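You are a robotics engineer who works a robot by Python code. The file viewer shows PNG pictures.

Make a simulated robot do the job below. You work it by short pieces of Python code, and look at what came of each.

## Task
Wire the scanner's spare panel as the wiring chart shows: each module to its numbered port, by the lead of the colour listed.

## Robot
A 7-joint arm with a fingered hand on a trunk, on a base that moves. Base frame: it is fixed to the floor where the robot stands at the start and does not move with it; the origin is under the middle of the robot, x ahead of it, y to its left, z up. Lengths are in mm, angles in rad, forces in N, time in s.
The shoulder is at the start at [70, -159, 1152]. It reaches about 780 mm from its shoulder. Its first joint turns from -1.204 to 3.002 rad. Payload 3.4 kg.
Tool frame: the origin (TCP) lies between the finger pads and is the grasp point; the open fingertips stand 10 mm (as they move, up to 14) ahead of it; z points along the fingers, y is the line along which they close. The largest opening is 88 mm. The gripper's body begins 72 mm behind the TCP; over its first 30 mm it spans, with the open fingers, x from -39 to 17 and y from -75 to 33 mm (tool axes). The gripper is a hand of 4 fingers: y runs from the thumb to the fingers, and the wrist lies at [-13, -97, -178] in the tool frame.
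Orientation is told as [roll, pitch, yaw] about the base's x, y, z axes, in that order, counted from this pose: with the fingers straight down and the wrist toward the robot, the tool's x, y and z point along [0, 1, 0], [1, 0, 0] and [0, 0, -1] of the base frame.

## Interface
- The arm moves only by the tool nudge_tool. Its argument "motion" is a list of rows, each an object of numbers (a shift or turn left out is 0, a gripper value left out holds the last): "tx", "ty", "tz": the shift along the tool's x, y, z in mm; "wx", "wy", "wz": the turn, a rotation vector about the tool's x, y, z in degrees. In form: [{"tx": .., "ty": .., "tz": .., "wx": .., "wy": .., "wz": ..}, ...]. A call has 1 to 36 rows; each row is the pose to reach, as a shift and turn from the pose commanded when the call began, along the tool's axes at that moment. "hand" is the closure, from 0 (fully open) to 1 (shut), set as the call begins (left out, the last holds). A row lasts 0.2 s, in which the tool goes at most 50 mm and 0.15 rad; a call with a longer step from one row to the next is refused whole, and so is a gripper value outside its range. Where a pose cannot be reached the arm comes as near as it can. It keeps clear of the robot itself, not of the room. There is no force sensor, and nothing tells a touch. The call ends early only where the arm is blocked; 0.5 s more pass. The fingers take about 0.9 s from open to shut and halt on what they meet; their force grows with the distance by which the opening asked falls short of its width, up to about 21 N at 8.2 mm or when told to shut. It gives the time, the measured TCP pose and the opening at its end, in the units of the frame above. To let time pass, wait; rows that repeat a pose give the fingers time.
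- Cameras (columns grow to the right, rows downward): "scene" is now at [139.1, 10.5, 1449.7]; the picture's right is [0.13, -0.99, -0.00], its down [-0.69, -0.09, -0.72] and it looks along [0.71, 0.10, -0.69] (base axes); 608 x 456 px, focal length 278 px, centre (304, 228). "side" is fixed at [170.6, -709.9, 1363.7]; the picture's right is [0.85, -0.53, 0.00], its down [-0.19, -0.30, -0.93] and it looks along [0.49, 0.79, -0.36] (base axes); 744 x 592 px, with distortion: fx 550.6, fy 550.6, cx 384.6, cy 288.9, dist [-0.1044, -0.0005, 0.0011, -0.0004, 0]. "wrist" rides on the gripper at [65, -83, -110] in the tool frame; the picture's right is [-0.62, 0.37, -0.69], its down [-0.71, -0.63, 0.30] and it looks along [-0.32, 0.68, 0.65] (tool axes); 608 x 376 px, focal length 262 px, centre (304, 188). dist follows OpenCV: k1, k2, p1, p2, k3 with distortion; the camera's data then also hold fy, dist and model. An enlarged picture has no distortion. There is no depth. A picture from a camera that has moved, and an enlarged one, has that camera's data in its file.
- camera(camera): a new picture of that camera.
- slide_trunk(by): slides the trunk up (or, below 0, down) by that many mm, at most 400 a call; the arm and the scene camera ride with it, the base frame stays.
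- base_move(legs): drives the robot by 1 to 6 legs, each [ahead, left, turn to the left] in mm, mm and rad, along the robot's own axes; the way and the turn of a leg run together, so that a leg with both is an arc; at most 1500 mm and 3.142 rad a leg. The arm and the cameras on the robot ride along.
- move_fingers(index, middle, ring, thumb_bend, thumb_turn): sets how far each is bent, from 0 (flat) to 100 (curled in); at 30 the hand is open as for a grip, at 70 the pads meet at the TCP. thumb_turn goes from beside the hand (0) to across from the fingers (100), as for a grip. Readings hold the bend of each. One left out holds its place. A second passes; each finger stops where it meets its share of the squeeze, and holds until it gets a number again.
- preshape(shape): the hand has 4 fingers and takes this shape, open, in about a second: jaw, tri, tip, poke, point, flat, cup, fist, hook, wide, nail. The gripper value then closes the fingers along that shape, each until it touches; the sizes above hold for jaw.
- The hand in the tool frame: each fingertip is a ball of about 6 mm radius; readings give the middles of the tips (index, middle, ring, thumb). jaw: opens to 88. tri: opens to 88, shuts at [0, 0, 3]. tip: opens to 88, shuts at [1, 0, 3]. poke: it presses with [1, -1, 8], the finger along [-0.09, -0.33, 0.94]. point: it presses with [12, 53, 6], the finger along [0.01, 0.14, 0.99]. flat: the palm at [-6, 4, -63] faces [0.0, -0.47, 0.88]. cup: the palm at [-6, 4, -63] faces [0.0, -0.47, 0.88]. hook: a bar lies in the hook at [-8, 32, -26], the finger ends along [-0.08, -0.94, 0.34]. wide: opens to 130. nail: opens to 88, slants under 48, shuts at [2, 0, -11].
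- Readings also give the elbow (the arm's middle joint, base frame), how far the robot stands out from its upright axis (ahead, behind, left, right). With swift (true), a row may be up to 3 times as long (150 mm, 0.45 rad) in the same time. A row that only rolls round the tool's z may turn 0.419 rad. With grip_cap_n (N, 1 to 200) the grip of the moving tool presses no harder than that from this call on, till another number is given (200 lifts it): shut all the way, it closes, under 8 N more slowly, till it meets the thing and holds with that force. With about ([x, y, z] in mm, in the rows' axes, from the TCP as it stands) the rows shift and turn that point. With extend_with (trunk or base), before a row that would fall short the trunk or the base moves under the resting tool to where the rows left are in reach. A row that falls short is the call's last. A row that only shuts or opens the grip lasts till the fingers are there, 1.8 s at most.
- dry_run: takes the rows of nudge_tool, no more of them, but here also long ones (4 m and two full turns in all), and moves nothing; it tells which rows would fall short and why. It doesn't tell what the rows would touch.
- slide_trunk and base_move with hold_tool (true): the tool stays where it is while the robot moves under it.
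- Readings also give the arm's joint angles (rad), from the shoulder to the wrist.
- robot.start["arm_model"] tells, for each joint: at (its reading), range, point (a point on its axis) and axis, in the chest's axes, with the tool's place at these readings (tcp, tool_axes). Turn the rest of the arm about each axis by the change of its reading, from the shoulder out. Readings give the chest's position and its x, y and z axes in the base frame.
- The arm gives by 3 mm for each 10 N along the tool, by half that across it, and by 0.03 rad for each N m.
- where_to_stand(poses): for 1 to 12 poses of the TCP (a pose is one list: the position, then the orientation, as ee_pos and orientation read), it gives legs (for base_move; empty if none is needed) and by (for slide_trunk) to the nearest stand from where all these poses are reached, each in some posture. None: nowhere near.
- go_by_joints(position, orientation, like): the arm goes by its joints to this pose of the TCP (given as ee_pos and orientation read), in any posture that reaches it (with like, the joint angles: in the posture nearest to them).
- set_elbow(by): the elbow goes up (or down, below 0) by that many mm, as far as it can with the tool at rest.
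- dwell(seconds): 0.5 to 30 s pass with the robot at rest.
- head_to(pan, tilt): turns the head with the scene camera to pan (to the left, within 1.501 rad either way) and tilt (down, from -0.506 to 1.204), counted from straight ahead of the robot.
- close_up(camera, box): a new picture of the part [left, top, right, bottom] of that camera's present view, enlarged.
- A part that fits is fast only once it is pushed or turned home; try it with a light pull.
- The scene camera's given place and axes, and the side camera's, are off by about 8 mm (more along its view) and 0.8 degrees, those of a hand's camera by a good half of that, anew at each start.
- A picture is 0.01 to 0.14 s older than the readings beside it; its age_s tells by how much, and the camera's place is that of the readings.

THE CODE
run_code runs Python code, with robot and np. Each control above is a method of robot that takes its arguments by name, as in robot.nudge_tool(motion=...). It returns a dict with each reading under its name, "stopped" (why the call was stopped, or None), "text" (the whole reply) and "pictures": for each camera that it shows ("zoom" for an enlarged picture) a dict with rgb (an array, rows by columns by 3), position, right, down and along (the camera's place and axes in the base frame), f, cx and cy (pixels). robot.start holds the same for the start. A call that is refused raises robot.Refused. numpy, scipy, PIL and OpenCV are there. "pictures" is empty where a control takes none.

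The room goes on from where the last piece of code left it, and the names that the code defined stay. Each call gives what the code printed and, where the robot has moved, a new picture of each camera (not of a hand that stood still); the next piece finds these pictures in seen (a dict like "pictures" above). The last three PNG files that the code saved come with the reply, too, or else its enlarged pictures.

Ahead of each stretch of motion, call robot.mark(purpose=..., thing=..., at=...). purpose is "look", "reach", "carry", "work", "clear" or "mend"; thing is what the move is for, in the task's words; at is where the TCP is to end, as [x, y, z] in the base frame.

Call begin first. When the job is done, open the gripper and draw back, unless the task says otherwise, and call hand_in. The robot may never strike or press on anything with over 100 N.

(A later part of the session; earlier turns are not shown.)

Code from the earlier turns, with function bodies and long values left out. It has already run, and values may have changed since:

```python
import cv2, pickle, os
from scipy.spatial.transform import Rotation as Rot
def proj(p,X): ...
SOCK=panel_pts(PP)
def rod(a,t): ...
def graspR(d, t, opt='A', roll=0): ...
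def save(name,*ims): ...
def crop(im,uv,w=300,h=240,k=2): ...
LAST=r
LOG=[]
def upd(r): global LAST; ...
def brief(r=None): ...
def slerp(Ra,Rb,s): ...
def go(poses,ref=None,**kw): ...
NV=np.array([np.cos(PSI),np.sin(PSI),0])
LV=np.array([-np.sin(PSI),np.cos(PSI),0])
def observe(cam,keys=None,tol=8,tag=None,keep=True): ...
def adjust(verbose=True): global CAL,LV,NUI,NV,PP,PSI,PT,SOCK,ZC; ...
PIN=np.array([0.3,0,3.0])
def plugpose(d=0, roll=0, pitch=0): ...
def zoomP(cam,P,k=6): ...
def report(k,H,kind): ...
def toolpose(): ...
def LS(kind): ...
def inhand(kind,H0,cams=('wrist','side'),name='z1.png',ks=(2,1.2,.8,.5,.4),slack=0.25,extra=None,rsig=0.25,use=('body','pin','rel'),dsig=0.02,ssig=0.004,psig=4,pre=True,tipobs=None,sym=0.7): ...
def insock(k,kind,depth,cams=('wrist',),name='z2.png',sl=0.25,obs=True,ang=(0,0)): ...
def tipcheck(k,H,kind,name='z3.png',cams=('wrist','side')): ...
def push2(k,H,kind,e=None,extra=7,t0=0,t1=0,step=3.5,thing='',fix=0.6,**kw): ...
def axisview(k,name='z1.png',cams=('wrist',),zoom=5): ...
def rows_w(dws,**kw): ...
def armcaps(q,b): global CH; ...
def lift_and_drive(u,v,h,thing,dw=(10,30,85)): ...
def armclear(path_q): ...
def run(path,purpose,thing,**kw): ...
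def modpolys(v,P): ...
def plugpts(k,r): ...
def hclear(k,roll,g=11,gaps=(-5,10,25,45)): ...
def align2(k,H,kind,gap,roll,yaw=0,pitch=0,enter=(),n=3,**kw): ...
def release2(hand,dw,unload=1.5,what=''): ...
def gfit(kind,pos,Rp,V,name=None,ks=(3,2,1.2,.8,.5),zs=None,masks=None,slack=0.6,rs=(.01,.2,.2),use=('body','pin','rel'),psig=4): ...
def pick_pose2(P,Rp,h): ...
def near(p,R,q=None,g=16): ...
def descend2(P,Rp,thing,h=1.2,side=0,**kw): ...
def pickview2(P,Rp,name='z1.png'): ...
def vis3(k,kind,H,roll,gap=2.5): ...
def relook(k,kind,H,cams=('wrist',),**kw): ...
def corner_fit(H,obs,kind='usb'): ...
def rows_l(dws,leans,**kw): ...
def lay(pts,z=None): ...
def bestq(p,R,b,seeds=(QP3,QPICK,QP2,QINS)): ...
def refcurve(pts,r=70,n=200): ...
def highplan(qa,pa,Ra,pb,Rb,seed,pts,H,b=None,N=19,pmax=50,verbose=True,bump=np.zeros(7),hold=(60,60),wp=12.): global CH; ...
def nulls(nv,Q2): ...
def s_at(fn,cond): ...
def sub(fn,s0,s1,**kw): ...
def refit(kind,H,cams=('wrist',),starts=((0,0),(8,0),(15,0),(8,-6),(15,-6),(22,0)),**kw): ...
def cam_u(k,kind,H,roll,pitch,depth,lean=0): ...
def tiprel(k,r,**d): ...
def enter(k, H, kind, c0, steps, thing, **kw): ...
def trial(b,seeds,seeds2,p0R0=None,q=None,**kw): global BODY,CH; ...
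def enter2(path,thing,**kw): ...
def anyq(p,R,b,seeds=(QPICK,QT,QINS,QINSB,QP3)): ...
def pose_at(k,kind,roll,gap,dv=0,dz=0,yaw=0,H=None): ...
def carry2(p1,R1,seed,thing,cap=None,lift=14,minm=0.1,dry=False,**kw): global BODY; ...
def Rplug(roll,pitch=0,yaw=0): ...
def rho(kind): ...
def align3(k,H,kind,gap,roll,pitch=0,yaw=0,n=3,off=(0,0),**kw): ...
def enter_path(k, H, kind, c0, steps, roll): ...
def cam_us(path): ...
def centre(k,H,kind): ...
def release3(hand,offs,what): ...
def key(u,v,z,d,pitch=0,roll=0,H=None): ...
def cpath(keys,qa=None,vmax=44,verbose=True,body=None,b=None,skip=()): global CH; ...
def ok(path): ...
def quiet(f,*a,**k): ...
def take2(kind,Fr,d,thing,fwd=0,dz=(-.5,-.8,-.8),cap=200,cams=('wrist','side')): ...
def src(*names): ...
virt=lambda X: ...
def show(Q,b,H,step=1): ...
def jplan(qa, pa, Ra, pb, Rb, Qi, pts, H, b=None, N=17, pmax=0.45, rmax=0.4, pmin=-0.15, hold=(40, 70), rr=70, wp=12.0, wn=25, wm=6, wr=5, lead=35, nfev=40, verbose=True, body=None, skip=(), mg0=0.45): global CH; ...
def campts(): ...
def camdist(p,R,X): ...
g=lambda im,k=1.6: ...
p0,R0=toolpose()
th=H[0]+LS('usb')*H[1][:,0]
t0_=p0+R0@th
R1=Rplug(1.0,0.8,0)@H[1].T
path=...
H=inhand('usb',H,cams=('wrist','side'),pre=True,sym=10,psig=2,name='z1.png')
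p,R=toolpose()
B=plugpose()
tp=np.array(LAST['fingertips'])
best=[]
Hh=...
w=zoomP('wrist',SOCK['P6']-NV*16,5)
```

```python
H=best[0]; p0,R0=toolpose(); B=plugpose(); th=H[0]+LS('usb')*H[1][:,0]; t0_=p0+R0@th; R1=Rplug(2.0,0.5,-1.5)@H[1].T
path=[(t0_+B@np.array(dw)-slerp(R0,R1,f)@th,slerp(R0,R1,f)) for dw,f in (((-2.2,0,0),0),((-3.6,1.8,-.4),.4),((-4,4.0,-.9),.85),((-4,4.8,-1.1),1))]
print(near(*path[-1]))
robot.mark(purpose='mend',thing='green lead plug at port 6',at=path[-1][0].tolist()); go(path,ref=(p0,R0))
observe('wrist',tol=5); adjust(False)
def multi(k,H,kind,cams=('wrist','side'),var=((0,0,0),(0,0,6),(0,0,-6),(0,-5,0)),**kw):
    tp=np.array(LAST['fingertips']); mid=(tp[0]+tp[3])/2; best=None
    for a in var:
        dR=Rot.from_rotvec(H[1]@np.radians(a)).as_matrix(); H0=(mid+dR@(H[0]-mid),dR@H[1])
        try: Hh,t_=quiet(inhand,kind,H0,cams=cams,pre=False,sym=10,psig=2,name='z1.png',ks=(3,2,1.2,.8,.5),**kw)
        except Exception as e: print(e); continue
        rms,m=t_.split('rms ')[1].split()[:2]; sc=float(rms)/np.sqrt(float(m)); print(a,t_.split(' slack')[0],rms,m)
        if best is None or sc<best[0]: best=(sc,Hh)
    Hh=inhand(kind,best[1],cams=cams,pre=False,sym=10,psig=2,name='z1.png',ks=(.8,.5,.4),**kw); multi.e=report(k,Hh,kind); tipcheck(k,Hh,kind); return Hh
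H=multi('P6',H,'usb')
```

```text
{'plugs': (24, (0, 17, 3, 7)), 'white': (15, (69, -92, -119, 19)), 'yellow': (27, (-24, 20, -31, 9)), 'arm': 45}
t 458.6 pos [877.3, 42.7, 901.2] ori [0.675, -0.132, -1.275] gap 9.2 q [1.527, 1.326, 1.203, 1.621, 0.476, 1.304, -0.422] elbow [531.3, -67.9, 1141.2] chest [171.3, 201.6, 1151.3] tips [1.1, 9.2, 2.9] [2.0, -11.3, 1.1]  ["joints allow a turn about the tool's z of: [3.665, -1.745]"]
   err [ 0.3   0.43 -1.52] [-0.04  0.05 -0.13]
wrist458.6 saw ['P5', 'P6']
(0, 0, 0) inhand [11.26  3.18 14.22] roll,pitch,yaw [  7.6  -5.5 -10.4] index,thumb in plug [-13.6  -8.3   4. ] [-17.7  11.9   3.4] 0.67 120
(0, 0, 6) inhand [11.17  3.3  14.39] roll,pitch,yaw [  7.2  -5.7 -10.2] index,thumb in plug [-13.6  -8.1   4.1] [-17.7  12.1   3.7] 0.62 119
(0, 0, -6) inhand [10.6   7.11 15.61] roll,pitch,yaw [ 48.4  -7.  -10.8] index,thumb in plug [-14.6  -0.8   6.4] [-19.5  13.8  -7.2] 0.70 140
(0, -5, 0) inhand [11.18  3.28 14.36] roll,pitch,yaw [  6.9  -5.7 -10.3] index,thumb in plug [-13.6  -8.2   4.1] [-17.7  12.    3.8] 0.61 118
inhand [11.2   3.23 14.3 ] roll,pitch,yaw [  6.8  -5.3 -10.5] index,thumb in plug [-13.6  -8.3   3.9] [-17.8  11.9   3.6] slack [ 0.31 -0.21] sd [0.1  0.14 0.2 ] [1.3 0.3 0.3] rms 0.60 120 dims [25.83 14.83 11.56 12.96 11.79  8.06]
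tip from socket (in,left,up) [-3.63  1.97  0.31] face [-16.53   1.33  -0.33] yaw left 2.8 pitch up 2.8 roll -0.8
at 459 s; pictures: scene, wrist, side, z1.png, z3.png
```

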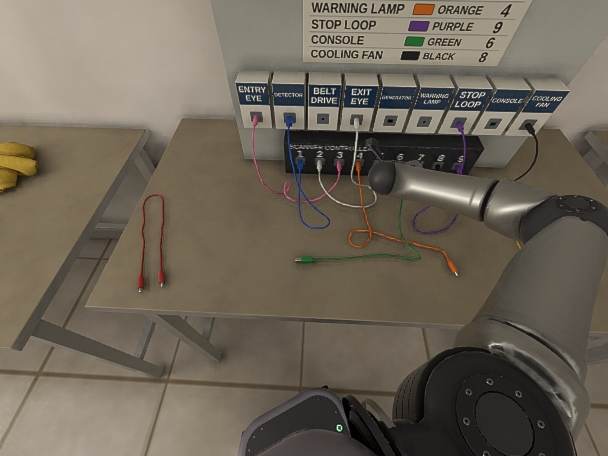

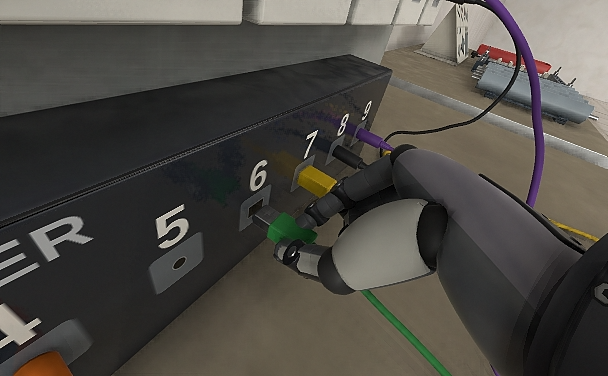

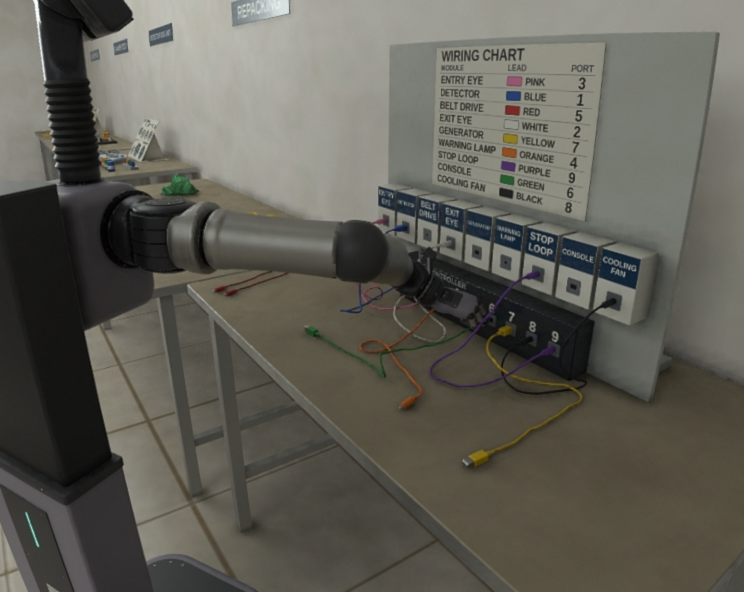

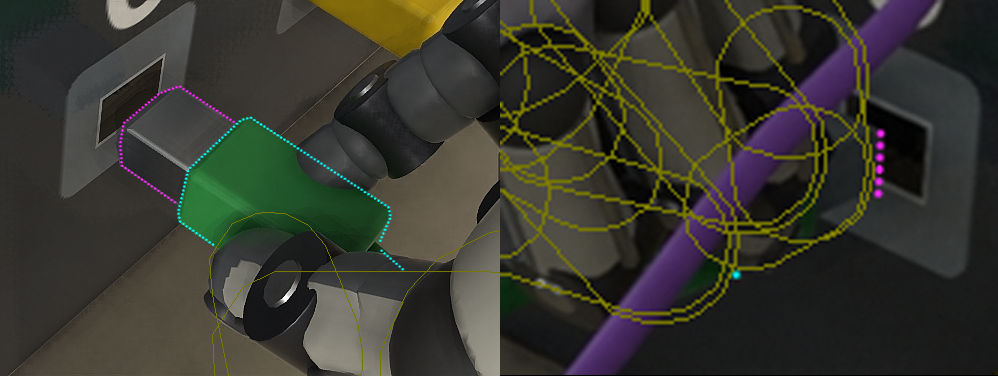

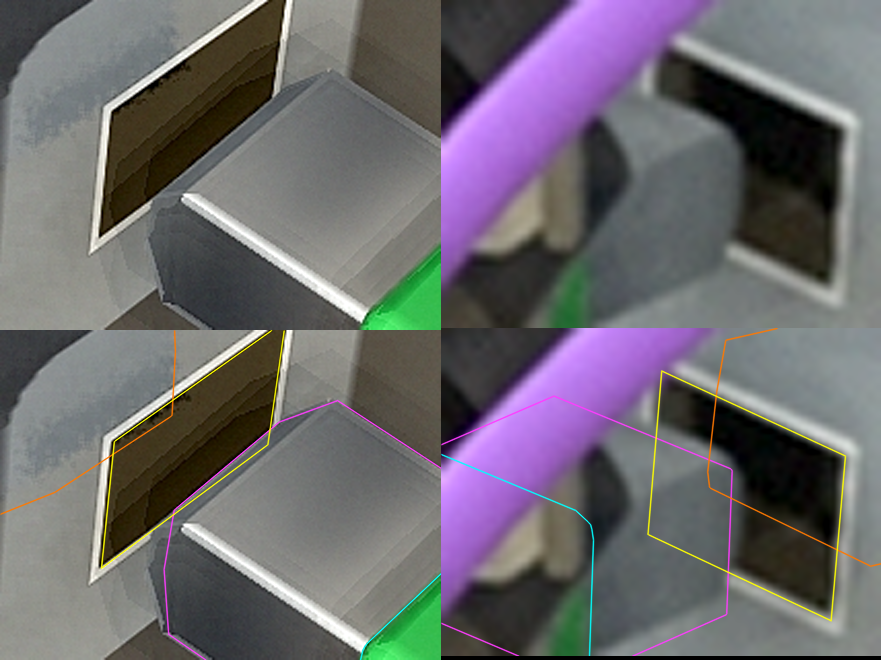

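```python
def tipmove(H,kind,dws,yaw=0,pitch=0,roll=0,fr=None,purpose='work',thing='',**kw):
    p0,R0=toolpose(); B=plugpose(); th=H[0]+LS(kind)*H[1][:,0]; t0_=p0+R0@th; w=B@np.radians([roll,-pitch,yaw]); fr=fr or [1]*len(dws); path=[]
    for dw,f in zip(dws,fr):
        R=Rot.from_rotvec(w*f).as_matrix()@R0; path.append((t0_+B@np.array(dw,float)-R@th,R))
    robot.mark(purpose=purpose,thing=thing,at=path[-1][0].tolist()); go(path,ref=(p0,R0),**kw); push2.lag=B.T@(path[-1][0]-toolpose()[0]); print('lag',push2.lag.round(1))
tipmove(H,'usb',[(0.8,-1.3,-.2),(2.0,-1.7,-.2)],yaw=-1.3,pitch=-1.3,roll=0.5,fr=(.7,1),purpose='mend',thing='green lead plug at port 6')
observe('wrist',tol=5); adjust(False); H=multi('P6',H,'usb',var=((0,0,0),))
```

```text
t 459.3 pos [880.5, 43.4, 902.8] ori [0.656, -0.119, -1.292] gap 9.2 q [1.534, 1.316, 1.208, 1.599, 0.515, 1.311, -0.443] elbow [535.5, -64.6, 1140.7] chest [169.6, 202.1, 1151.2] tips [1.1, 9.2, 2.9] [0.6, -11.0, 2.4]  ["joints allow a turn about the tool's z of: [3.665, -1.745]"]
   err [ 1.29  1.73 -0.15] [ 0.05 -0.06  0.18]
lag [0.7 0.2 0.2]
wrist459.3 saw ['P5', 'P6']
(0, 0, 0) inhand [10.65  1.87 14.17] roll,pitch,yaw [ 5.8 -5.6 -4.5] index,thumb in plug [-13.7  -8.2   4.2] [-16.1  11.8   2.3] 0.57 115
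inhand [10.65  1.83 14.13] roll,pitch,yaw [ 5.6 -5.4 -4.7] index,thumb in plug [-13.7  -8.2   4.1] [-16.1  11.8   2.3] slack [0.03 0.06] sd [0.11 0.15 0.21] [1.6 0.4 0.3] rms 0.50 115 dims [25.82 14.83 11.56 12.96 11.79  8.07]
tip from socket (in,left,up) [-3.06  3.36  0.06] face [-15.87   1.65  -0.26] yaw left 7.6 pitch up 1.4 roll -1.3
at 459 s; pictures: scene, wrist, side, z1.png, z3.png
```

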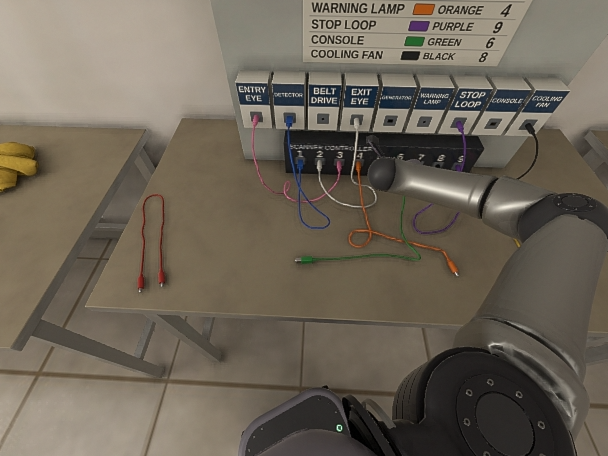

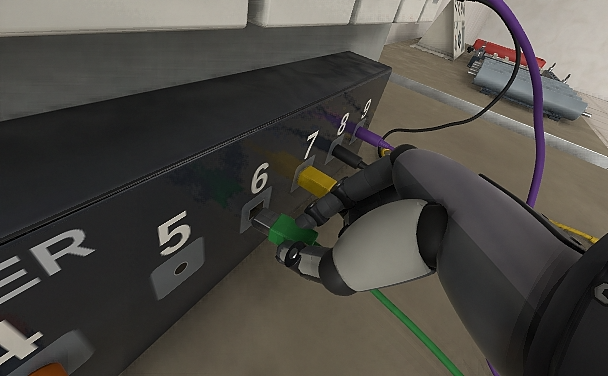

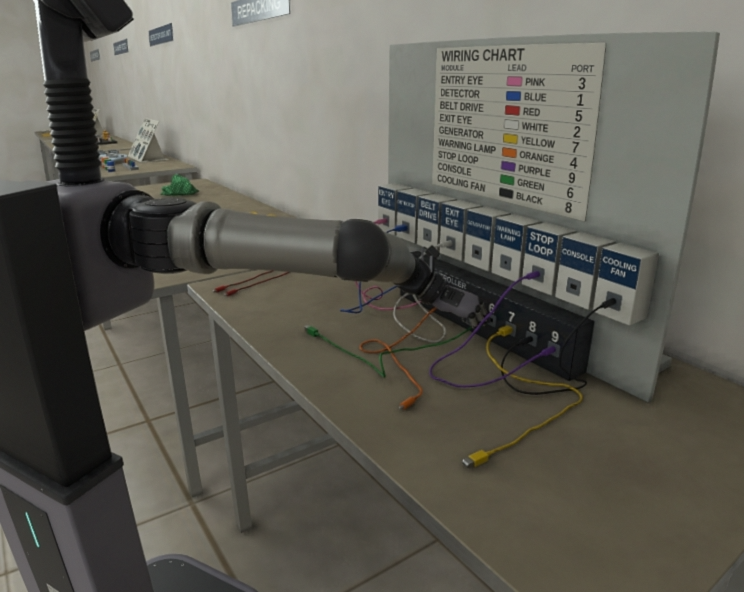

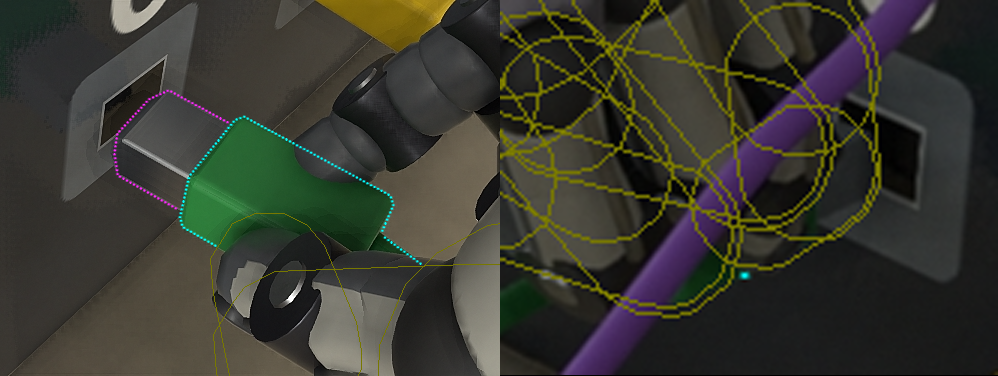

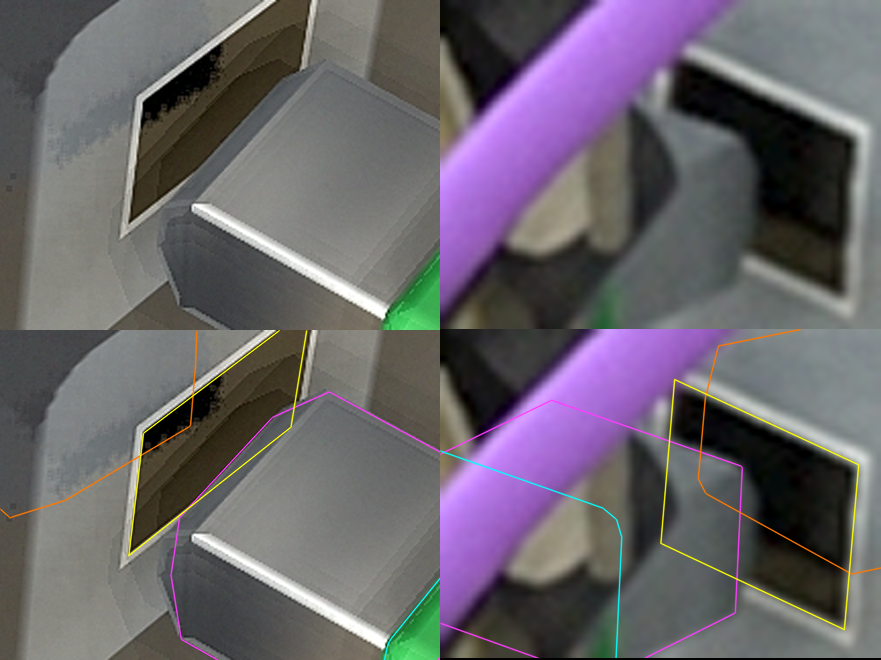

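```python
for e in LOG:
    if e.get('shape')=='tip' and e['finger_gap']<14: t=np.array(e['fingertips']); print(e['t'],e['finger_gap'],e['bend'],t[0],t[3],np.round(e['ee_pos']))
```

```text
12.2 12.1 [66.0, 97.0, 98.0, 64.0, 100.0] [ 0.6 10.4  2.1] [ -0.1 -12.2   1.8] [ 610. -104.  862.]
19.9 11.4 [66.0, 100.0, 100.0, 64.0, 100.0] [ 0.6 10.4  2.1] [  0.6 -12.    1.8] [849. 312. 907.]
21.1 11.4 [66.0, 100.0, 100.0, 64.0, 100.0] [ 0.6 10.4  2.1] [  0.6 -12.    1.8] [861. 311. 903.]
22.7 11.4 [66.0, 100.0, 100.0, 65.0, 100.0] [ 0.6 10.4  2.1] [  0.9 -10.3   1.2] [875. 313. 905.]
23.6 10.4 [65.0, 100.0, 100.0, 65.0, 100.0] [ 1.2 11.   2.8] [ -0.8 -10.5   1.4] [878. 311. 905.]
24.4 10.1 [65.0, 100.0, 100.0, 65.0, 100.0] [ 1.2 11.   2.8] [  0.8 -10.1   1.6] [875. 314. 904.]
25.0 10.0 [65.0, 100.0, 100.0, 65.0, 100.0] [ 1.2 11.   2.8] [  1.9 -10.3   1.7] [874. 313. 905.]
34.4 8.2 [66.0, 100.0, 100.0, 65.0, 100.0] [1.2 9.3 2.8] [ -0.1 -13.3   3. ] [ 605. -107.  861.]
39.2 10.1 [67.0, 100.0, 100.0, 64.0, 100.0] [1.2 9.3 2.8] [  1.8 -13.4   2.5] [ 848.  335. 1035.]
40.8 10.0 [67.0, 100.0, 100.0, 64.0, 100.0] [1.2 9.3 2.8] [  0.9 -13.1   2.9] [ 861.  334. 1036.]
44.1 8.8 [66.0, 100.0, 100.0, 64.0, 100.0] [1.2 9.3 2.8] [ -0.8 -10.6   2. ] [ 874.  334. 1038.]
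45.1 7.9 [66.0, 100.0, 100.0, 64.0, 100.0] [ 0.9 10.2  3. ] [ -0.8 -10.6   2. ] [ 875.  336. 1037.]
45.9 8.0 [66.0, 100.0, 100.0, 64.0, 100.0] [ 0.9 10.2  3. ] [ -0.8 -10.6   2. ] [ 875.  338. 1036.]
46.8 8.0 [66.0, 100.0, 100.0, 64.0, 100.0] [ 0.9 10.2  3. ] [ -0.8 -10.6   2. ] [ 881.  338. 1035.]
47.8 8.4 [66.0, 100.0, 100.0, 64.0, 100.0] [0.4 9.8 2.7] [  3.2 -11.6   1.6] [ 877.  337. 1035.]
56.2 8.3 [64.0, 93.0, 95.0, 67.0, 100.0] [ 0.1 10.6  4. ] [  0.3 -10.5   3.5] [873. 310. 899.]
57.5 8.4 [67.0, 100.0, 100.0, 67.0, 100.0] [1.  9.6 3. ] [-2.9 -7.9  1.9] [878. 311. 899.]
58.3 8.4 [66.0, 100.0, 100.0, 68.0, 100.0] [1.  9.6 3. ] [-3.3 -7.3  2.2] [882. 312. 902.]
60.5 7.8 [66.0, 100.0, 100.0, 68.0, 100.0] [1.  9.6 3. ] [-2.3 -7.3  2.3] [879. 312. 901.]
75.1 8.2 [68.0, 95.0, 97.0, 65.0, 100.0] [0.7 7.6 3.3] [ -0.2 -11.1   1.8] [ 660. -205.  861.]
81.3 0.7 [77.0, 98.0, 100.0, 85.0, 100.0] [  4.  -12.7  -3.8] [-4.6 10.5 -4.8] [881. -67. 905.]
89.0 8.9 [68.0, 95.0, 97.0, 66.0, 100.0] [0.8 9.9 3.1] [  1.2 -10.8   1.6] [708. -73. 859.]
90.4 7.4 [66.0, 99.0, 100.0, 66.0, 100.0] [ 1.2 10.3  2.3] [  0.4 -10.8   2.9] [707. -73. 889.]
95.3 8.4 [66.0, 98.0, 100.0, 66.0, 100.0] [ 1.2 10.3  2.3] [ 1.7 -9.7  1.5] [880. -66. 903.]
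96.3 8.2 [66.0, 97.0, 99.0, 66.0, 100.0] [1.  9.6 4.3] [ 1.7 -9.7  1.5] [889. -64. 905.]
98.1 3.6 [70.0, 96.0, 98.0, 67.0, 100.0] [1.3 5.2 3.1] [ 1.1 -6.4  1. ] [900. -64. 905.]
103.1 6.1 [68.0, 99.0, 99.0, 66.0, 100.0] [8.6 7.2 4.3] [  1.1 -10.    1.8] [894. -68. 885.]
119.3 6.1 [68.0, 100.0, 100.0, 67.0, 100.0] [8.6 7.2 4.3] [-1.2 -9.2  2.2] [894. -67. 886.]
132.9 6.1 [68.0, 100.0, 100.0, 67.0, 100.0] [9.  6.7 4.1] [-0.7 -8.5  2.8] [894. -67. 896.]
134.1 6.1 [68.0, 100.0, 100.0, 67.0, 100.0] [7.4 6.7 4.3] [-1.9 -7.9  0.7] [900. -67. 894.]
134.8 6.1 [68.0, 100.0, 100.0, 67.0, 100.0] [8.7 7.3 3.6] [-1.9 -7.9  0.7] [901. -68. 896.]
284.4 9.6 [66.0, 100.0, 100.0, 64.0, 100.0] [ 1.5 10.3  2.3] [  0.9 -10.6   2.2] [ 702. -185.  861.]
291.2 10.0 [66.0, 100.0, 100.0, 64.0, 100.0] [ 1.5 10.3  2.3] [  0.9 -10.6   2.2] [866. -10. 905.]
292.2 10.0 [66.0, 100.0, 100.0, 64.0, 100.0] [ 1.5 10.3  2.3] [  0.9 -10.6   2.2] [884. -11. 904.]
294.6 10.3 [65.0, 100.0, 100.0, 64.0, 100.0] [-0.4  9.8  2.4] [ -3.9 -10.5   1.4] [900. -11. 905.]
295.7 10.3 [65.0, 100.0, 100.0, 64.0, 100.0] [ 0.1 10.9  3.2] [-6.3 -8.1  0.1] [903. -11. 905.]
296.8 10.3 [64.0, 100.0, 100.0, 64.0, 100.0] [ 0.1 11.9  2.9] [-6.6 -7.5  0.1] [904.  -9. 904.]
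297.8 10.2 [64.0, 100.0, 100.0, 64.0, 100.0] [ 0.1 11.9  2.9] [-3.9 -8.5  0.8] [903. -10. 905.]
302.2 4.9 [67.0, 98.0, 99.0, 70.0, 100.0] [1.8 9.1 3. ] [-2.2 -2.6  1. ] [882. -12. 904.]
303.7 6.0 [64.0, 97.0, 99.0, 72.0, 100.0] [-0.5 11.6  2.4] [-2.2 -2.8  1.8] [885.  -7. 901.]
305.0 4.2 [67.0, 99.0, 100.0, 72.0, 100.0] [3.5 9.4 3.6] [ 0.9 -4.2  1.9] [880.  -8. 905.]
432.3 10.1 [66.0, 96.0, 98.0, 64.0, 100.0] [1.  9.4 3.3] [  1.3 -12.9   1.7] [673. 561. 859.]
433.6 11.5 [65.0, 96.0, 98.0, 64.0, 100.0] [ 1.5 11.2  2.8] [  1.  -13.    3.1] [673. 562. 859.]
436.5 8.9 [65.0, 100.0, 100.0, 65.0, 100.0] [ 0.5 10.4  3.9] [  3.6 -13.    2.4] [ 606.  499. 1120.]
441.1 10.1 [65.0, 100.0, 100.0, 64.0, 100.0] [ 0.5 10.4  3.9] [  0.8 -12.    2.8] [ 546.  356. 1120.]
446.3 9.7 [66.0, 100.0, 100.0, 64.0, 100.0] [ 1.3 10.3  2.9] [  1.5 -11.9   1.2] [ 623.  -64. 1085.]
451.9 11.2 [67.0, 100.0, 100.0, 64.0, 100.0] [2.1 9.1 2.9] [  0.1 -12.8   2.2] [862.  41. 903.]
453.0 11.2 [67.0, 100.0, 100.0, 64.0, 100.0] [2.1 9.1 2.9] [  0.1 -12.8   2.2] [878.  41. 903.]
454.8 9.7 [69.0, 100.0, 100.0, 64.0, 100.0] [1.2 7.7 2.1] [ -0.5 -10.    0.8] [886.  44. 904.]
455.9 9.3 [69.0, 100.0, 100.0, 64.0, 100.0] [1.2 7.7 2.1] [  1.5 -10.2   0.7] [884.  44. 904.]
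457.3 10.0 [67.0, 100.0, 100.0, 65.0, 99.0] [1.1 9.2 2.9] [  3.4 -10.6   2.3] [882.  43. 904.]
458.6 9.2 [67.0, 100.0, 100.0, 65.0, 100.0] [1.1 9.2 2.9] [  2.  -11.3   1.1] [877.  43. 901.]
459.3 9.2 [67.0, 100.0, 100.0, 65.0, 100.0] [1.1 9.2 2.9] [  0.6 -11.    2.4] [880.  43. 903.]
at 459 s; pictures: none, as the robot has not moved
```

```python
upd(robot.dwell(seconds=2)); brief(); observe('wrist',tol=5); adjust(False); H=multi('P6',H,'usb',var=((0,0,0),(0,0,5)))
```

```text
t 461.4 pos [880.6, 43.3, 902.9] ori [0.656, -0.119, -1.293] gap 9.3 q [1.534, 1.316, 1.208, 1.599, 0.517, 1.311, -0.443] elbow [535.5, -64.6, 1140.7] chest [169.6, 202.1, 1151.2] tips [1.1, 9.2, 2.9] [0.6, -11.0, 2.4]  
wrist461.4 saw ['P5', 'P6']
(0, 0, 0) inhand [10.73  1.73 14.03] roll,pitch,yaw [ 6.4 -5.4 -3.9] index,thumb in plug [-13.8  -8.1   4. ] [-16.   11.9   2. ] 0.58 115
(0, 0, 5) inhand [10.73  1.72 14.01] roll,pitch,yaw [ 6.6 -5.3 -3.9] index,thumb in plug [-13.8  -8.1   4. ] [-16.   11.9   1.9] 0.55 115
inhand [10.71  1.76 14.08] roll,pitch,yaw [ 6.1 -5.4 -3.9] index,thumb in plug [-13.8  -8.1   4.1] [-16.   11.9   2.1] slack [0.03 0.07] sd [0.11 0.15 0.22] [1.6 0.4 0.4] rms 0.49 115 dims [25.84 14.84 11.56 12.97 11.8   8.07]
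tip from socket (in,left,up) [-3.12  3.52  0.21] face [-15.91   1.64  -0.1 ] yaw left 8.4 pitch up 1.3 roll -0.8
at 461 s; pictures: scene, wrist, side, z1.png, z3.png
```

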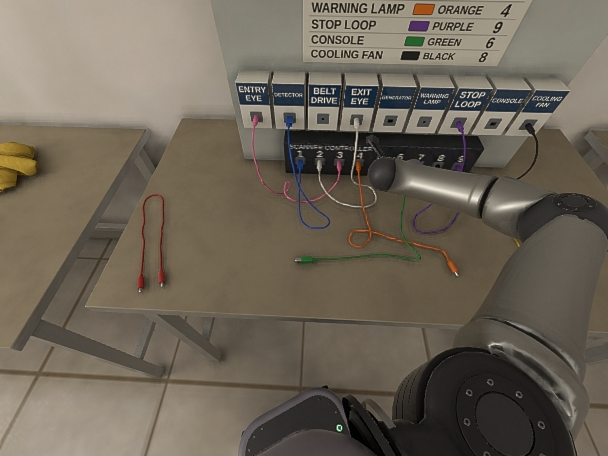

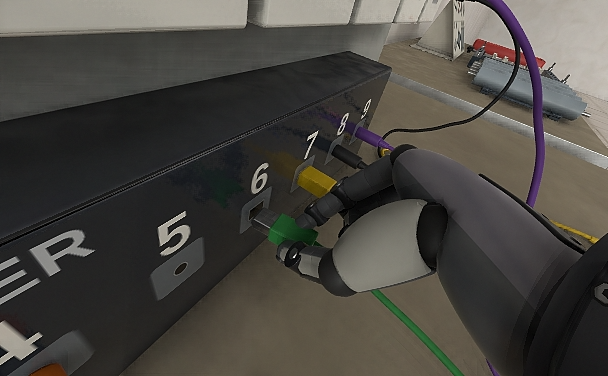

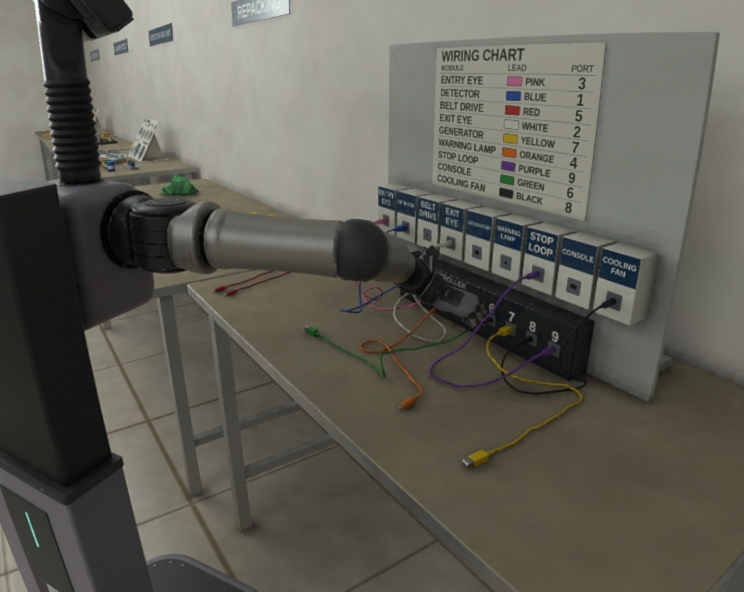

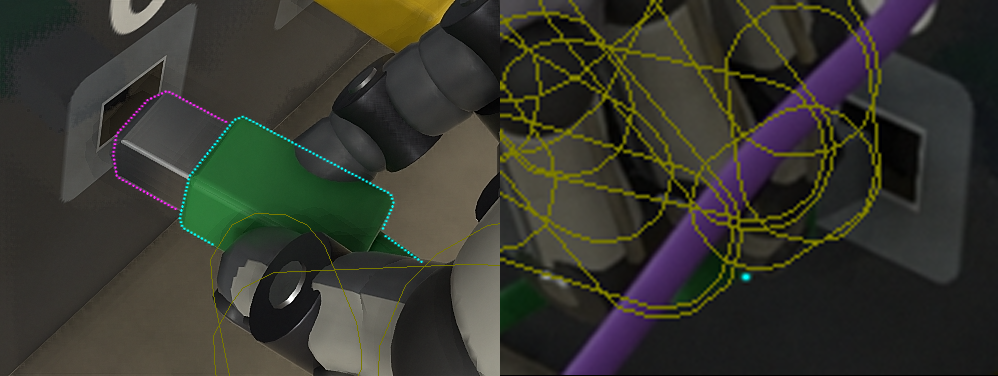

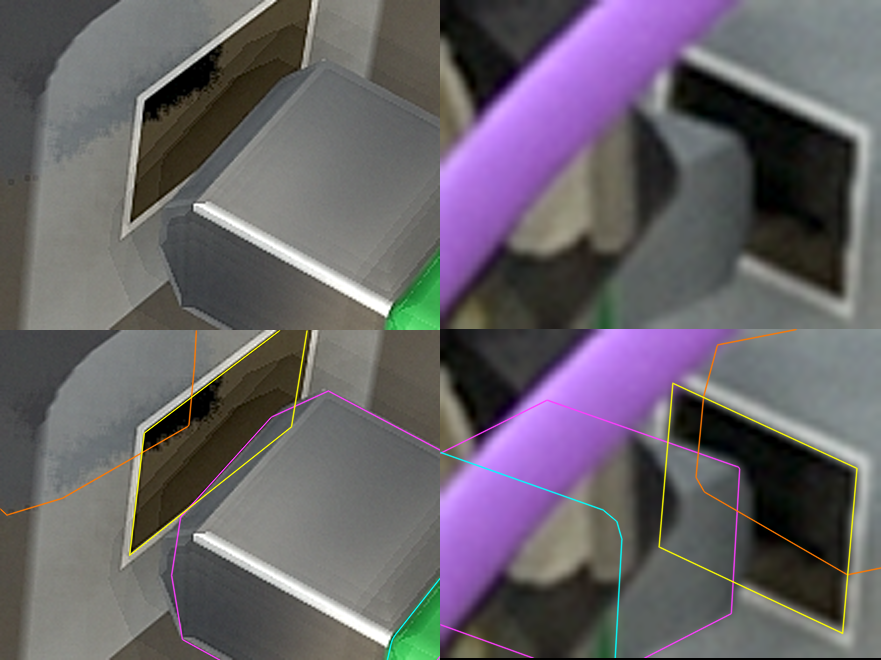

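```python
tipmove(H,'usb',[(0.4,-1.3,-.1),(1.0,-2.8,-.2),(1.5,-3.3,-.2)],yaw=-7.0,pitch=-.5,roll=0.5,fr=(.4,.85,1),purpose='mend',thing='green lead plug at port 6')
observe('wrist',tol=5); adjust(False); H=multi('P6',H,'usb',var=((0,0,0),(0,0,5),(0,0,-4)))
```

```text
t 462.5 pos [881.6, 43.3, 902.0] ori [0.647, -0.109, -1.407] gap 9.3 q [1.532, 1.246, 1.216, 1.529, 0.588, 1.4, -0.396] elbow [545.5, -49.3, 1138.3] chest [169.6, 202.1, 1151.2] tips [1.1, 9.2, 2.9] [0.6, -11.0, 2.4]  ["joints allow a turn about the tool's z of: [3.665, -1.92]"]
   err [ 1.62  0.92 -1.41] [-0.01  0.16  0.35]
lag [-0.4  0.9  0.8]
wrist462.5 saw ['P5', 'P6']
(0, 0, 0) inhand [10.85  1.69 13.82] roll,pitch,yaw [ 3.7 -5.2 -4.5] index,thumb in plug [-13.7  -8.5   3.4] [-16.   11.6   2.3] 1.12 137
(0, 0, 5) inhand [11.48  0.93 12.93] roll,pitch,yaw [-3.6 -7.6 -3.1] index,thumb in plug [-13.8  -9.1   1.9] [-15.5  11.    3.3] 0.88 131
(0, 0, -4) inhand [10.88  1.64 13.76] roll,pitch,yaw [ 4.3 -5.4 -4.4] index,thumb in plug [-13.7  -8.5   3.5] [-16.   11.6   2.1] 1.07 136
inhand [11.01  1.39 13.42] roll,pitch,yaw [ 4.7 -4.9 -4.6] index,thumb in plug [-13.6  -8.8   3.1] [-15.9  11.3   1.6] slack [ 0.27 -0.23] sd [0.1  0.14 0.19] [1.4 0.2 0.2] rms 0.57 132 dims [25.7  14.76 11.5  12.9  11.73  8.02]
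tip from socket (in,left,up) [-1.01  0.11 -0.79] face [-13.94  -0.1   -0.89] yaw left 0.9 pitch up 0.5 roll -1.7
at 462 s; pictures: scene, wrist, side, z1.png, z3.png
```

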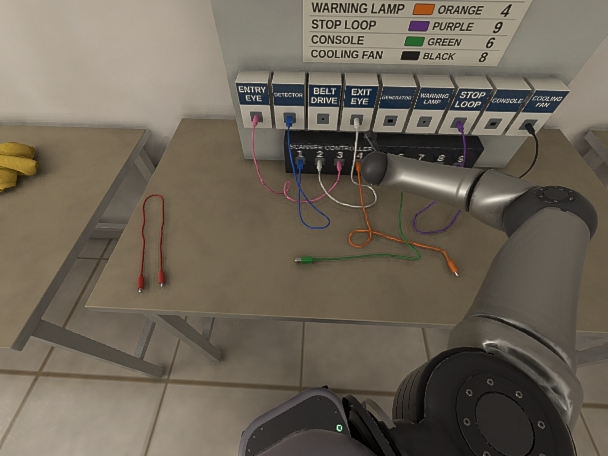

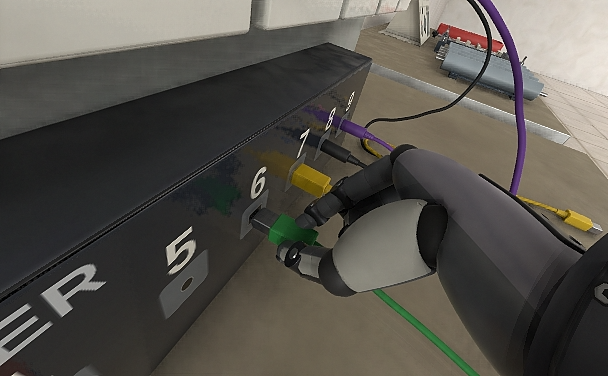

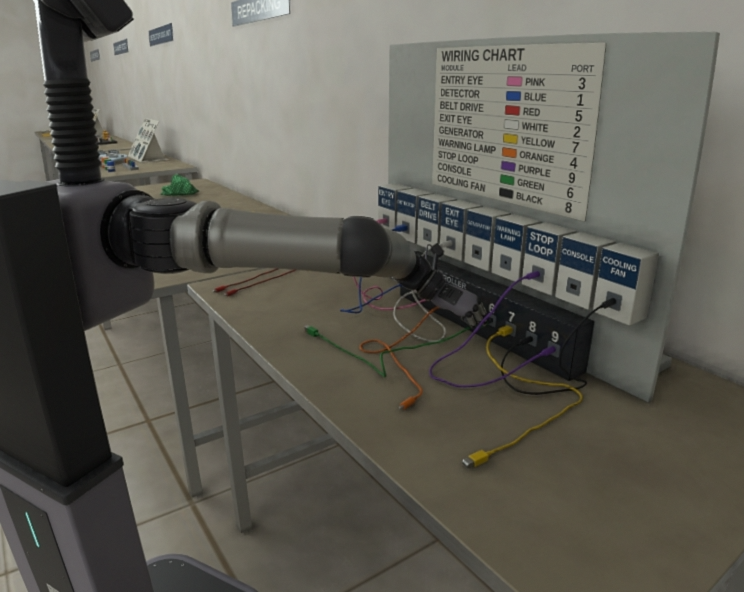

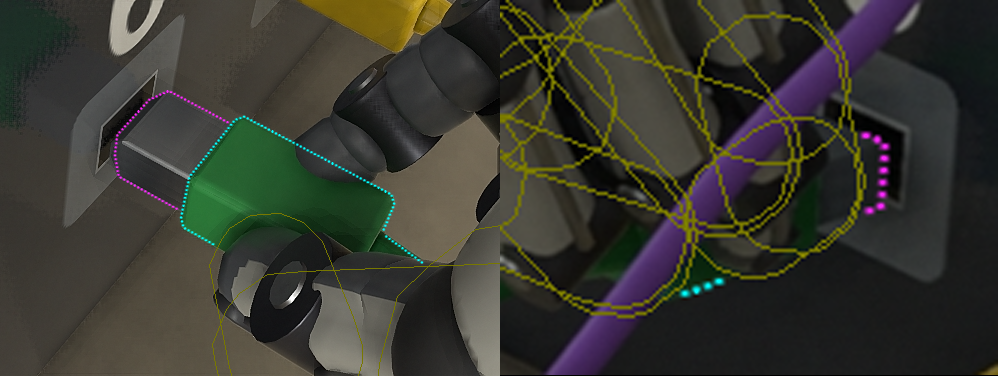

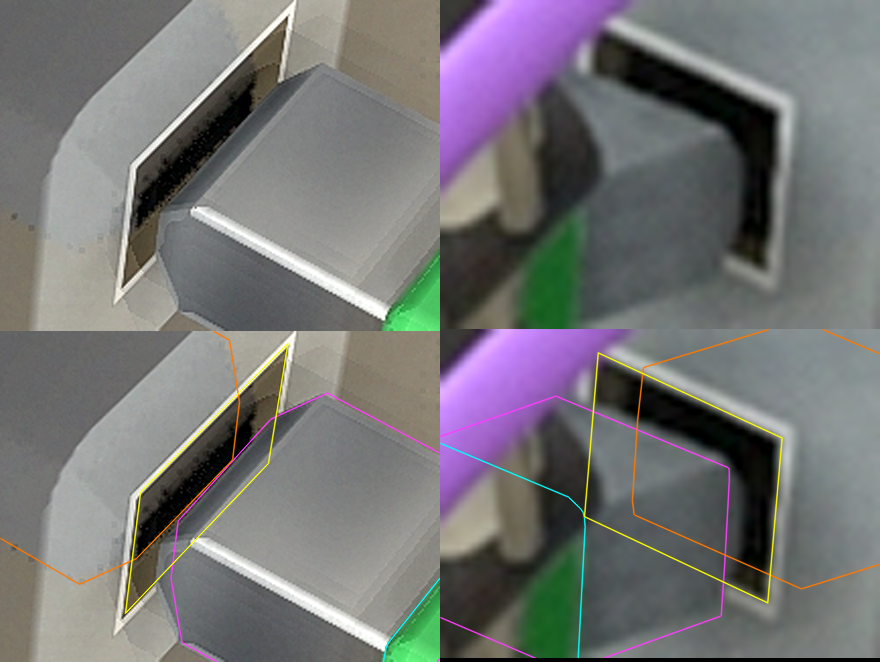

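```python
tipmove(H,'usb',[(0.2,0.1,.6),(1.4,0.2,.7),(3.0,0.2,.7),(5.0,0.2,.7)],roll=1.0,fr=(1,1,1,1),purpose='work',thing='green lead plug into port 6')
axisview('P6',cams=('wrist',),name='z1.png'); H2=insock('P6','usb',4,cams=('wrist',),name='z2.png')
s=zoomP('side',SOCK['P6']-NV*14,6); save('z3.png',g(crop(s['rgb'],proj(s,SOCK['P6']-NV*12),160,110,5),2))
```

```text
t 463.6 pos [885.1, 42.9, 904.3] ori [0.647, -0.089, -1.412] gap 9.3 q [1.536, 1.243, 1.222, 1.51, 0.607, 1.381, -0.407] elbow [547.6, -47.9, 1136.4] chest [169.2, 202.1, 1151.2] tips [1.1, 9.2, 2.9] [0.6, -11.0, 2.4]  ["joints allow a turn about the tool's z of: [3.665, -1.92]"]
   err [-0.7   0.52  1.53] [ 0.08  0.25 -0.12]
lag [ 1.2  0.1 -0.2]
wrist463.6 saw ['P5']
insock P6 depth 2.74 gap 10.19 pitch up,yaw left [-0.1  1.4] slack [-0.25  0.45] rms 0.50 64 index,thumb in plug [-13.4  -8.2   3. ] [-15.6  11.8   1.4]
at 464 s; pictures: scene, wrist, side, z1.png, z2.png, z3.png
```

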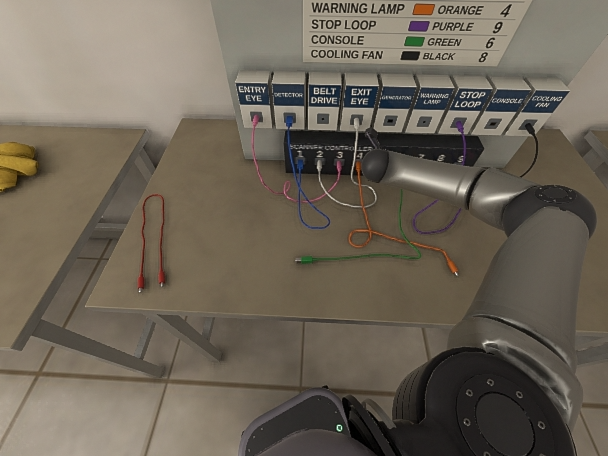

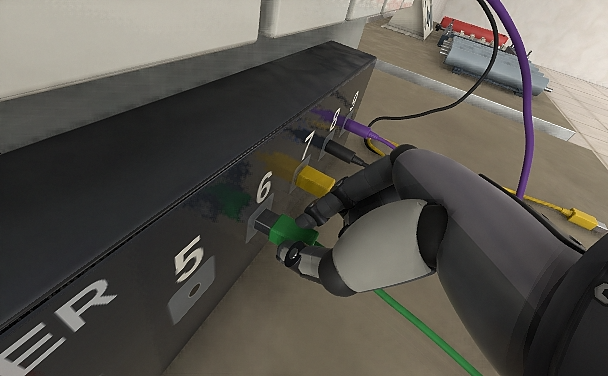

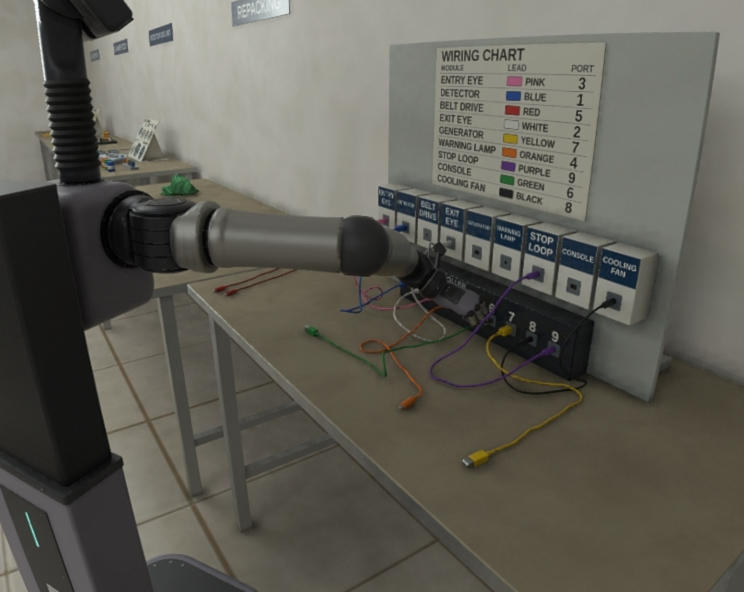

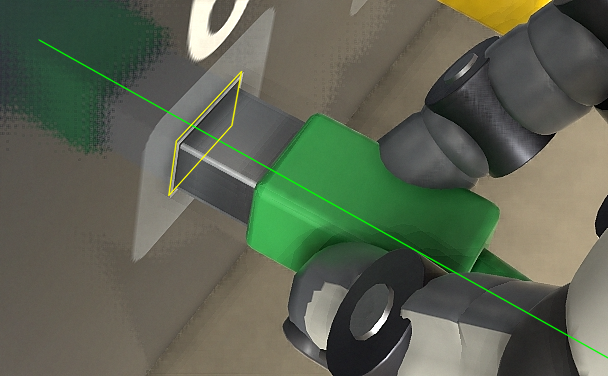

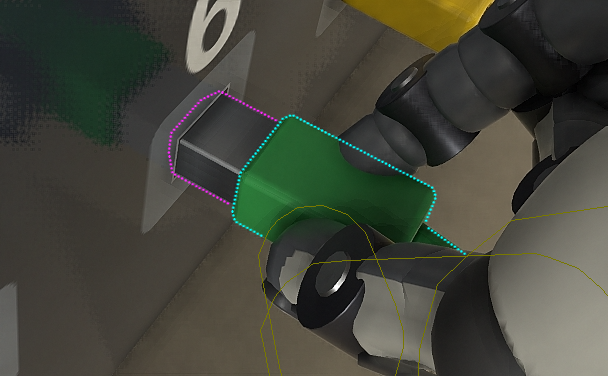

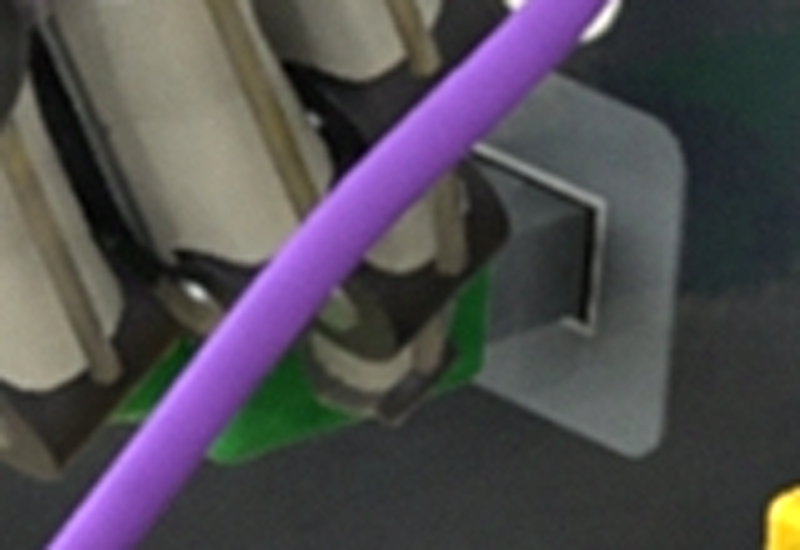

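```python
robot.mark(purpose='work',thing='green lead plug into port 6',at=(toolpose()[0]+NV*8).tolist())
rows_w([[2,0,0],[4.5,0,0],[7,0.3,0],[9.5,1.0,0]])
H2=insock('P6','usb',8.6,cams=('wrist',),name='z2.png'); axisview('P6',cams=('wrist',),name='z1.png')
```

```text
t 464.7 pos [891.6, 43.6, 904.3] ori [0.642, -0.087, -1.413] gap 8.9 q [1.534, 1.216, 1.22, 1.461, 0.62, 1.363, -0.421] elbow [551.7, -40.6, 1137.4] chest [168.9, 202.0, 1151.6] tips [1.7, 7.8, 3.5] [0.4, -9.0, 1.1]  ["joints allow a turn about the tool's z of: [3.84, -1.92]"]
went [5.51 0.65 1.06] lag [ 5.2  0.5 -1.3] camera u -25.0
wrist464.7 saw ['P5']
insock P6 depth 7.52 gap 5.42 pitch up,yaw left [-2.5  1.7] slack [-0.01 -0.07] rms 0.43 63 index,thumb in plug [-11.6  -6.7   3.5] [-15.2  10.    2.9]
at 465 s; pictures: scene, wrist, side, z2.png, z1.png
```

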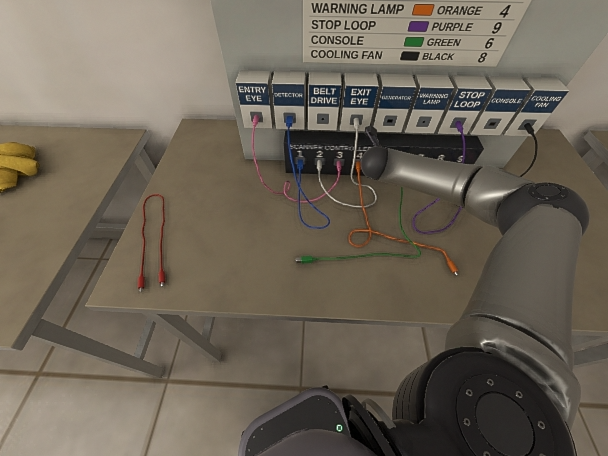

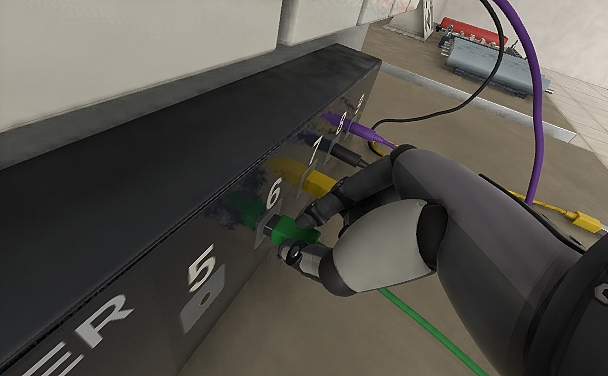

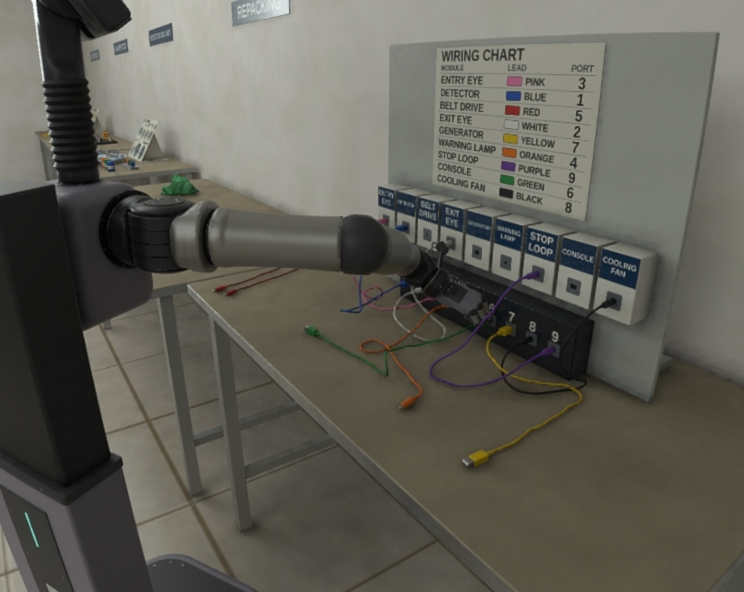

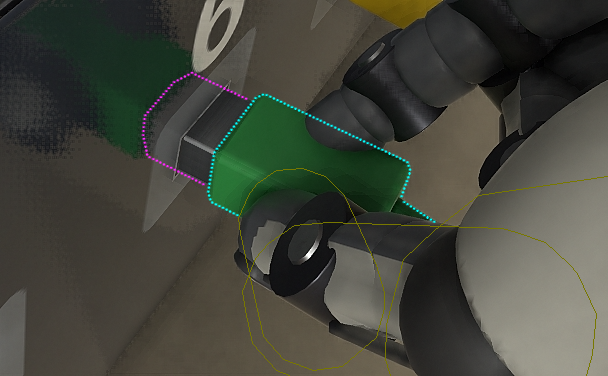

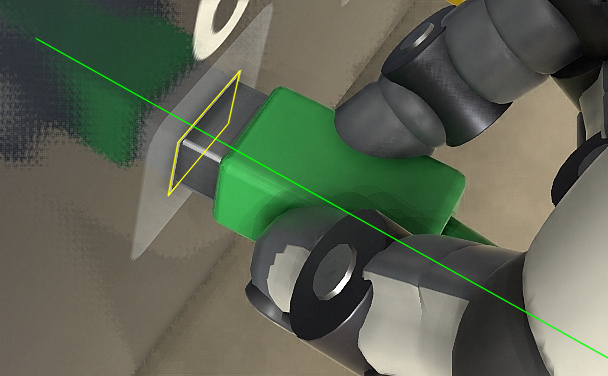

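```python
p0,R0=toolpose(); B=plugpose(); pin=p0+R0@PIN; cur=B.T@(pin-SOCK['P6']); print('pin now',cur.round(1),'lag',push2.lag.round(1))
tgt=np.array([-39.8,0.3,-0.8]); dw=tgt-cur-push2.lag; print(dw)
R1=plugpose()@graspR(0,np.radians(38),'B'); print(np.degrees(Rot.from_matrix(R1@R0.T).as_rotvec())@B)
seq=[((-2,0,0),0),((-4,0,0),0),((-5,0,0),0),(dw*[.5,.6,.4],.4),(dw*[.85,1,.9],.85),(dw,1)]
path=[(pin+B@np.array(d_,float)-slerp(R0,R1,f)@PIN,slerp(R0,R1,f)) for d_,f in seq]; print(near(*path[-1]))
robot.mark(purpose='mend',thing='green lead plug at port 6',at=path[-1][0].tolist()); go(path,ref=(p0,R0),hand=0.72)
H2=insock('P6','usb',7.5,cams=('wrist','side'),name='z2.png'); axisview('P6',cams=('wrist',),name='z1.png',zoom=4)
p,R=toolpose(); print('pin',(B.T@(p+R@PIN-SOCK['P6'])).round(1))
```

```text
pin now [-18.8   0.3   3.1] lag [ 5.2  0.5 -1.3]
[-26.214  -0.484  -2.67 ]
[ 5.306 -0.835 -5.441]
{'plugs': (29, (0, 17, 3, 7)), 'white': (25, (69, -92, -119, 19)), 'yellow': (28, (2, 26, -22, 9)), 'arm': 38}
t 466.4 pos [868.5, 42.9, 900.0] ori [0.666, 0.001, -1.509] gap 24.4 q [1.539, 1.271, 1.234, 1.562, 0.667, 1.422, -0.3] elbow [543.6, -54.6, 1136.0] chest [170.8, 202.4, 1152.4] tips [-0.2, 18.2, 3.2] [0.4, -19.1, 2.8]  ["joints allow a turn about the tool's z of: [3.316, -2.094]"]
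   err [ 3.84  2.21 -1.75] [ 0.07 -0.16 -0.03]
wrist466.4 saw ['P5']
insock P6 depth 7.79 gap 5.14 pitch up,yaw left [-1.6 -0.4] slack [-0.06  0.1   0.11 -0.1 ] rms 0.62 129 index,thumb in plug [-35.7 -17.9  -2.3] [-35.8  19.4  -1.6]
pin [-40.8   0.6  -0.6]
at 466 s; pictures: scene, wrist, side, z2.png, z1.png
```

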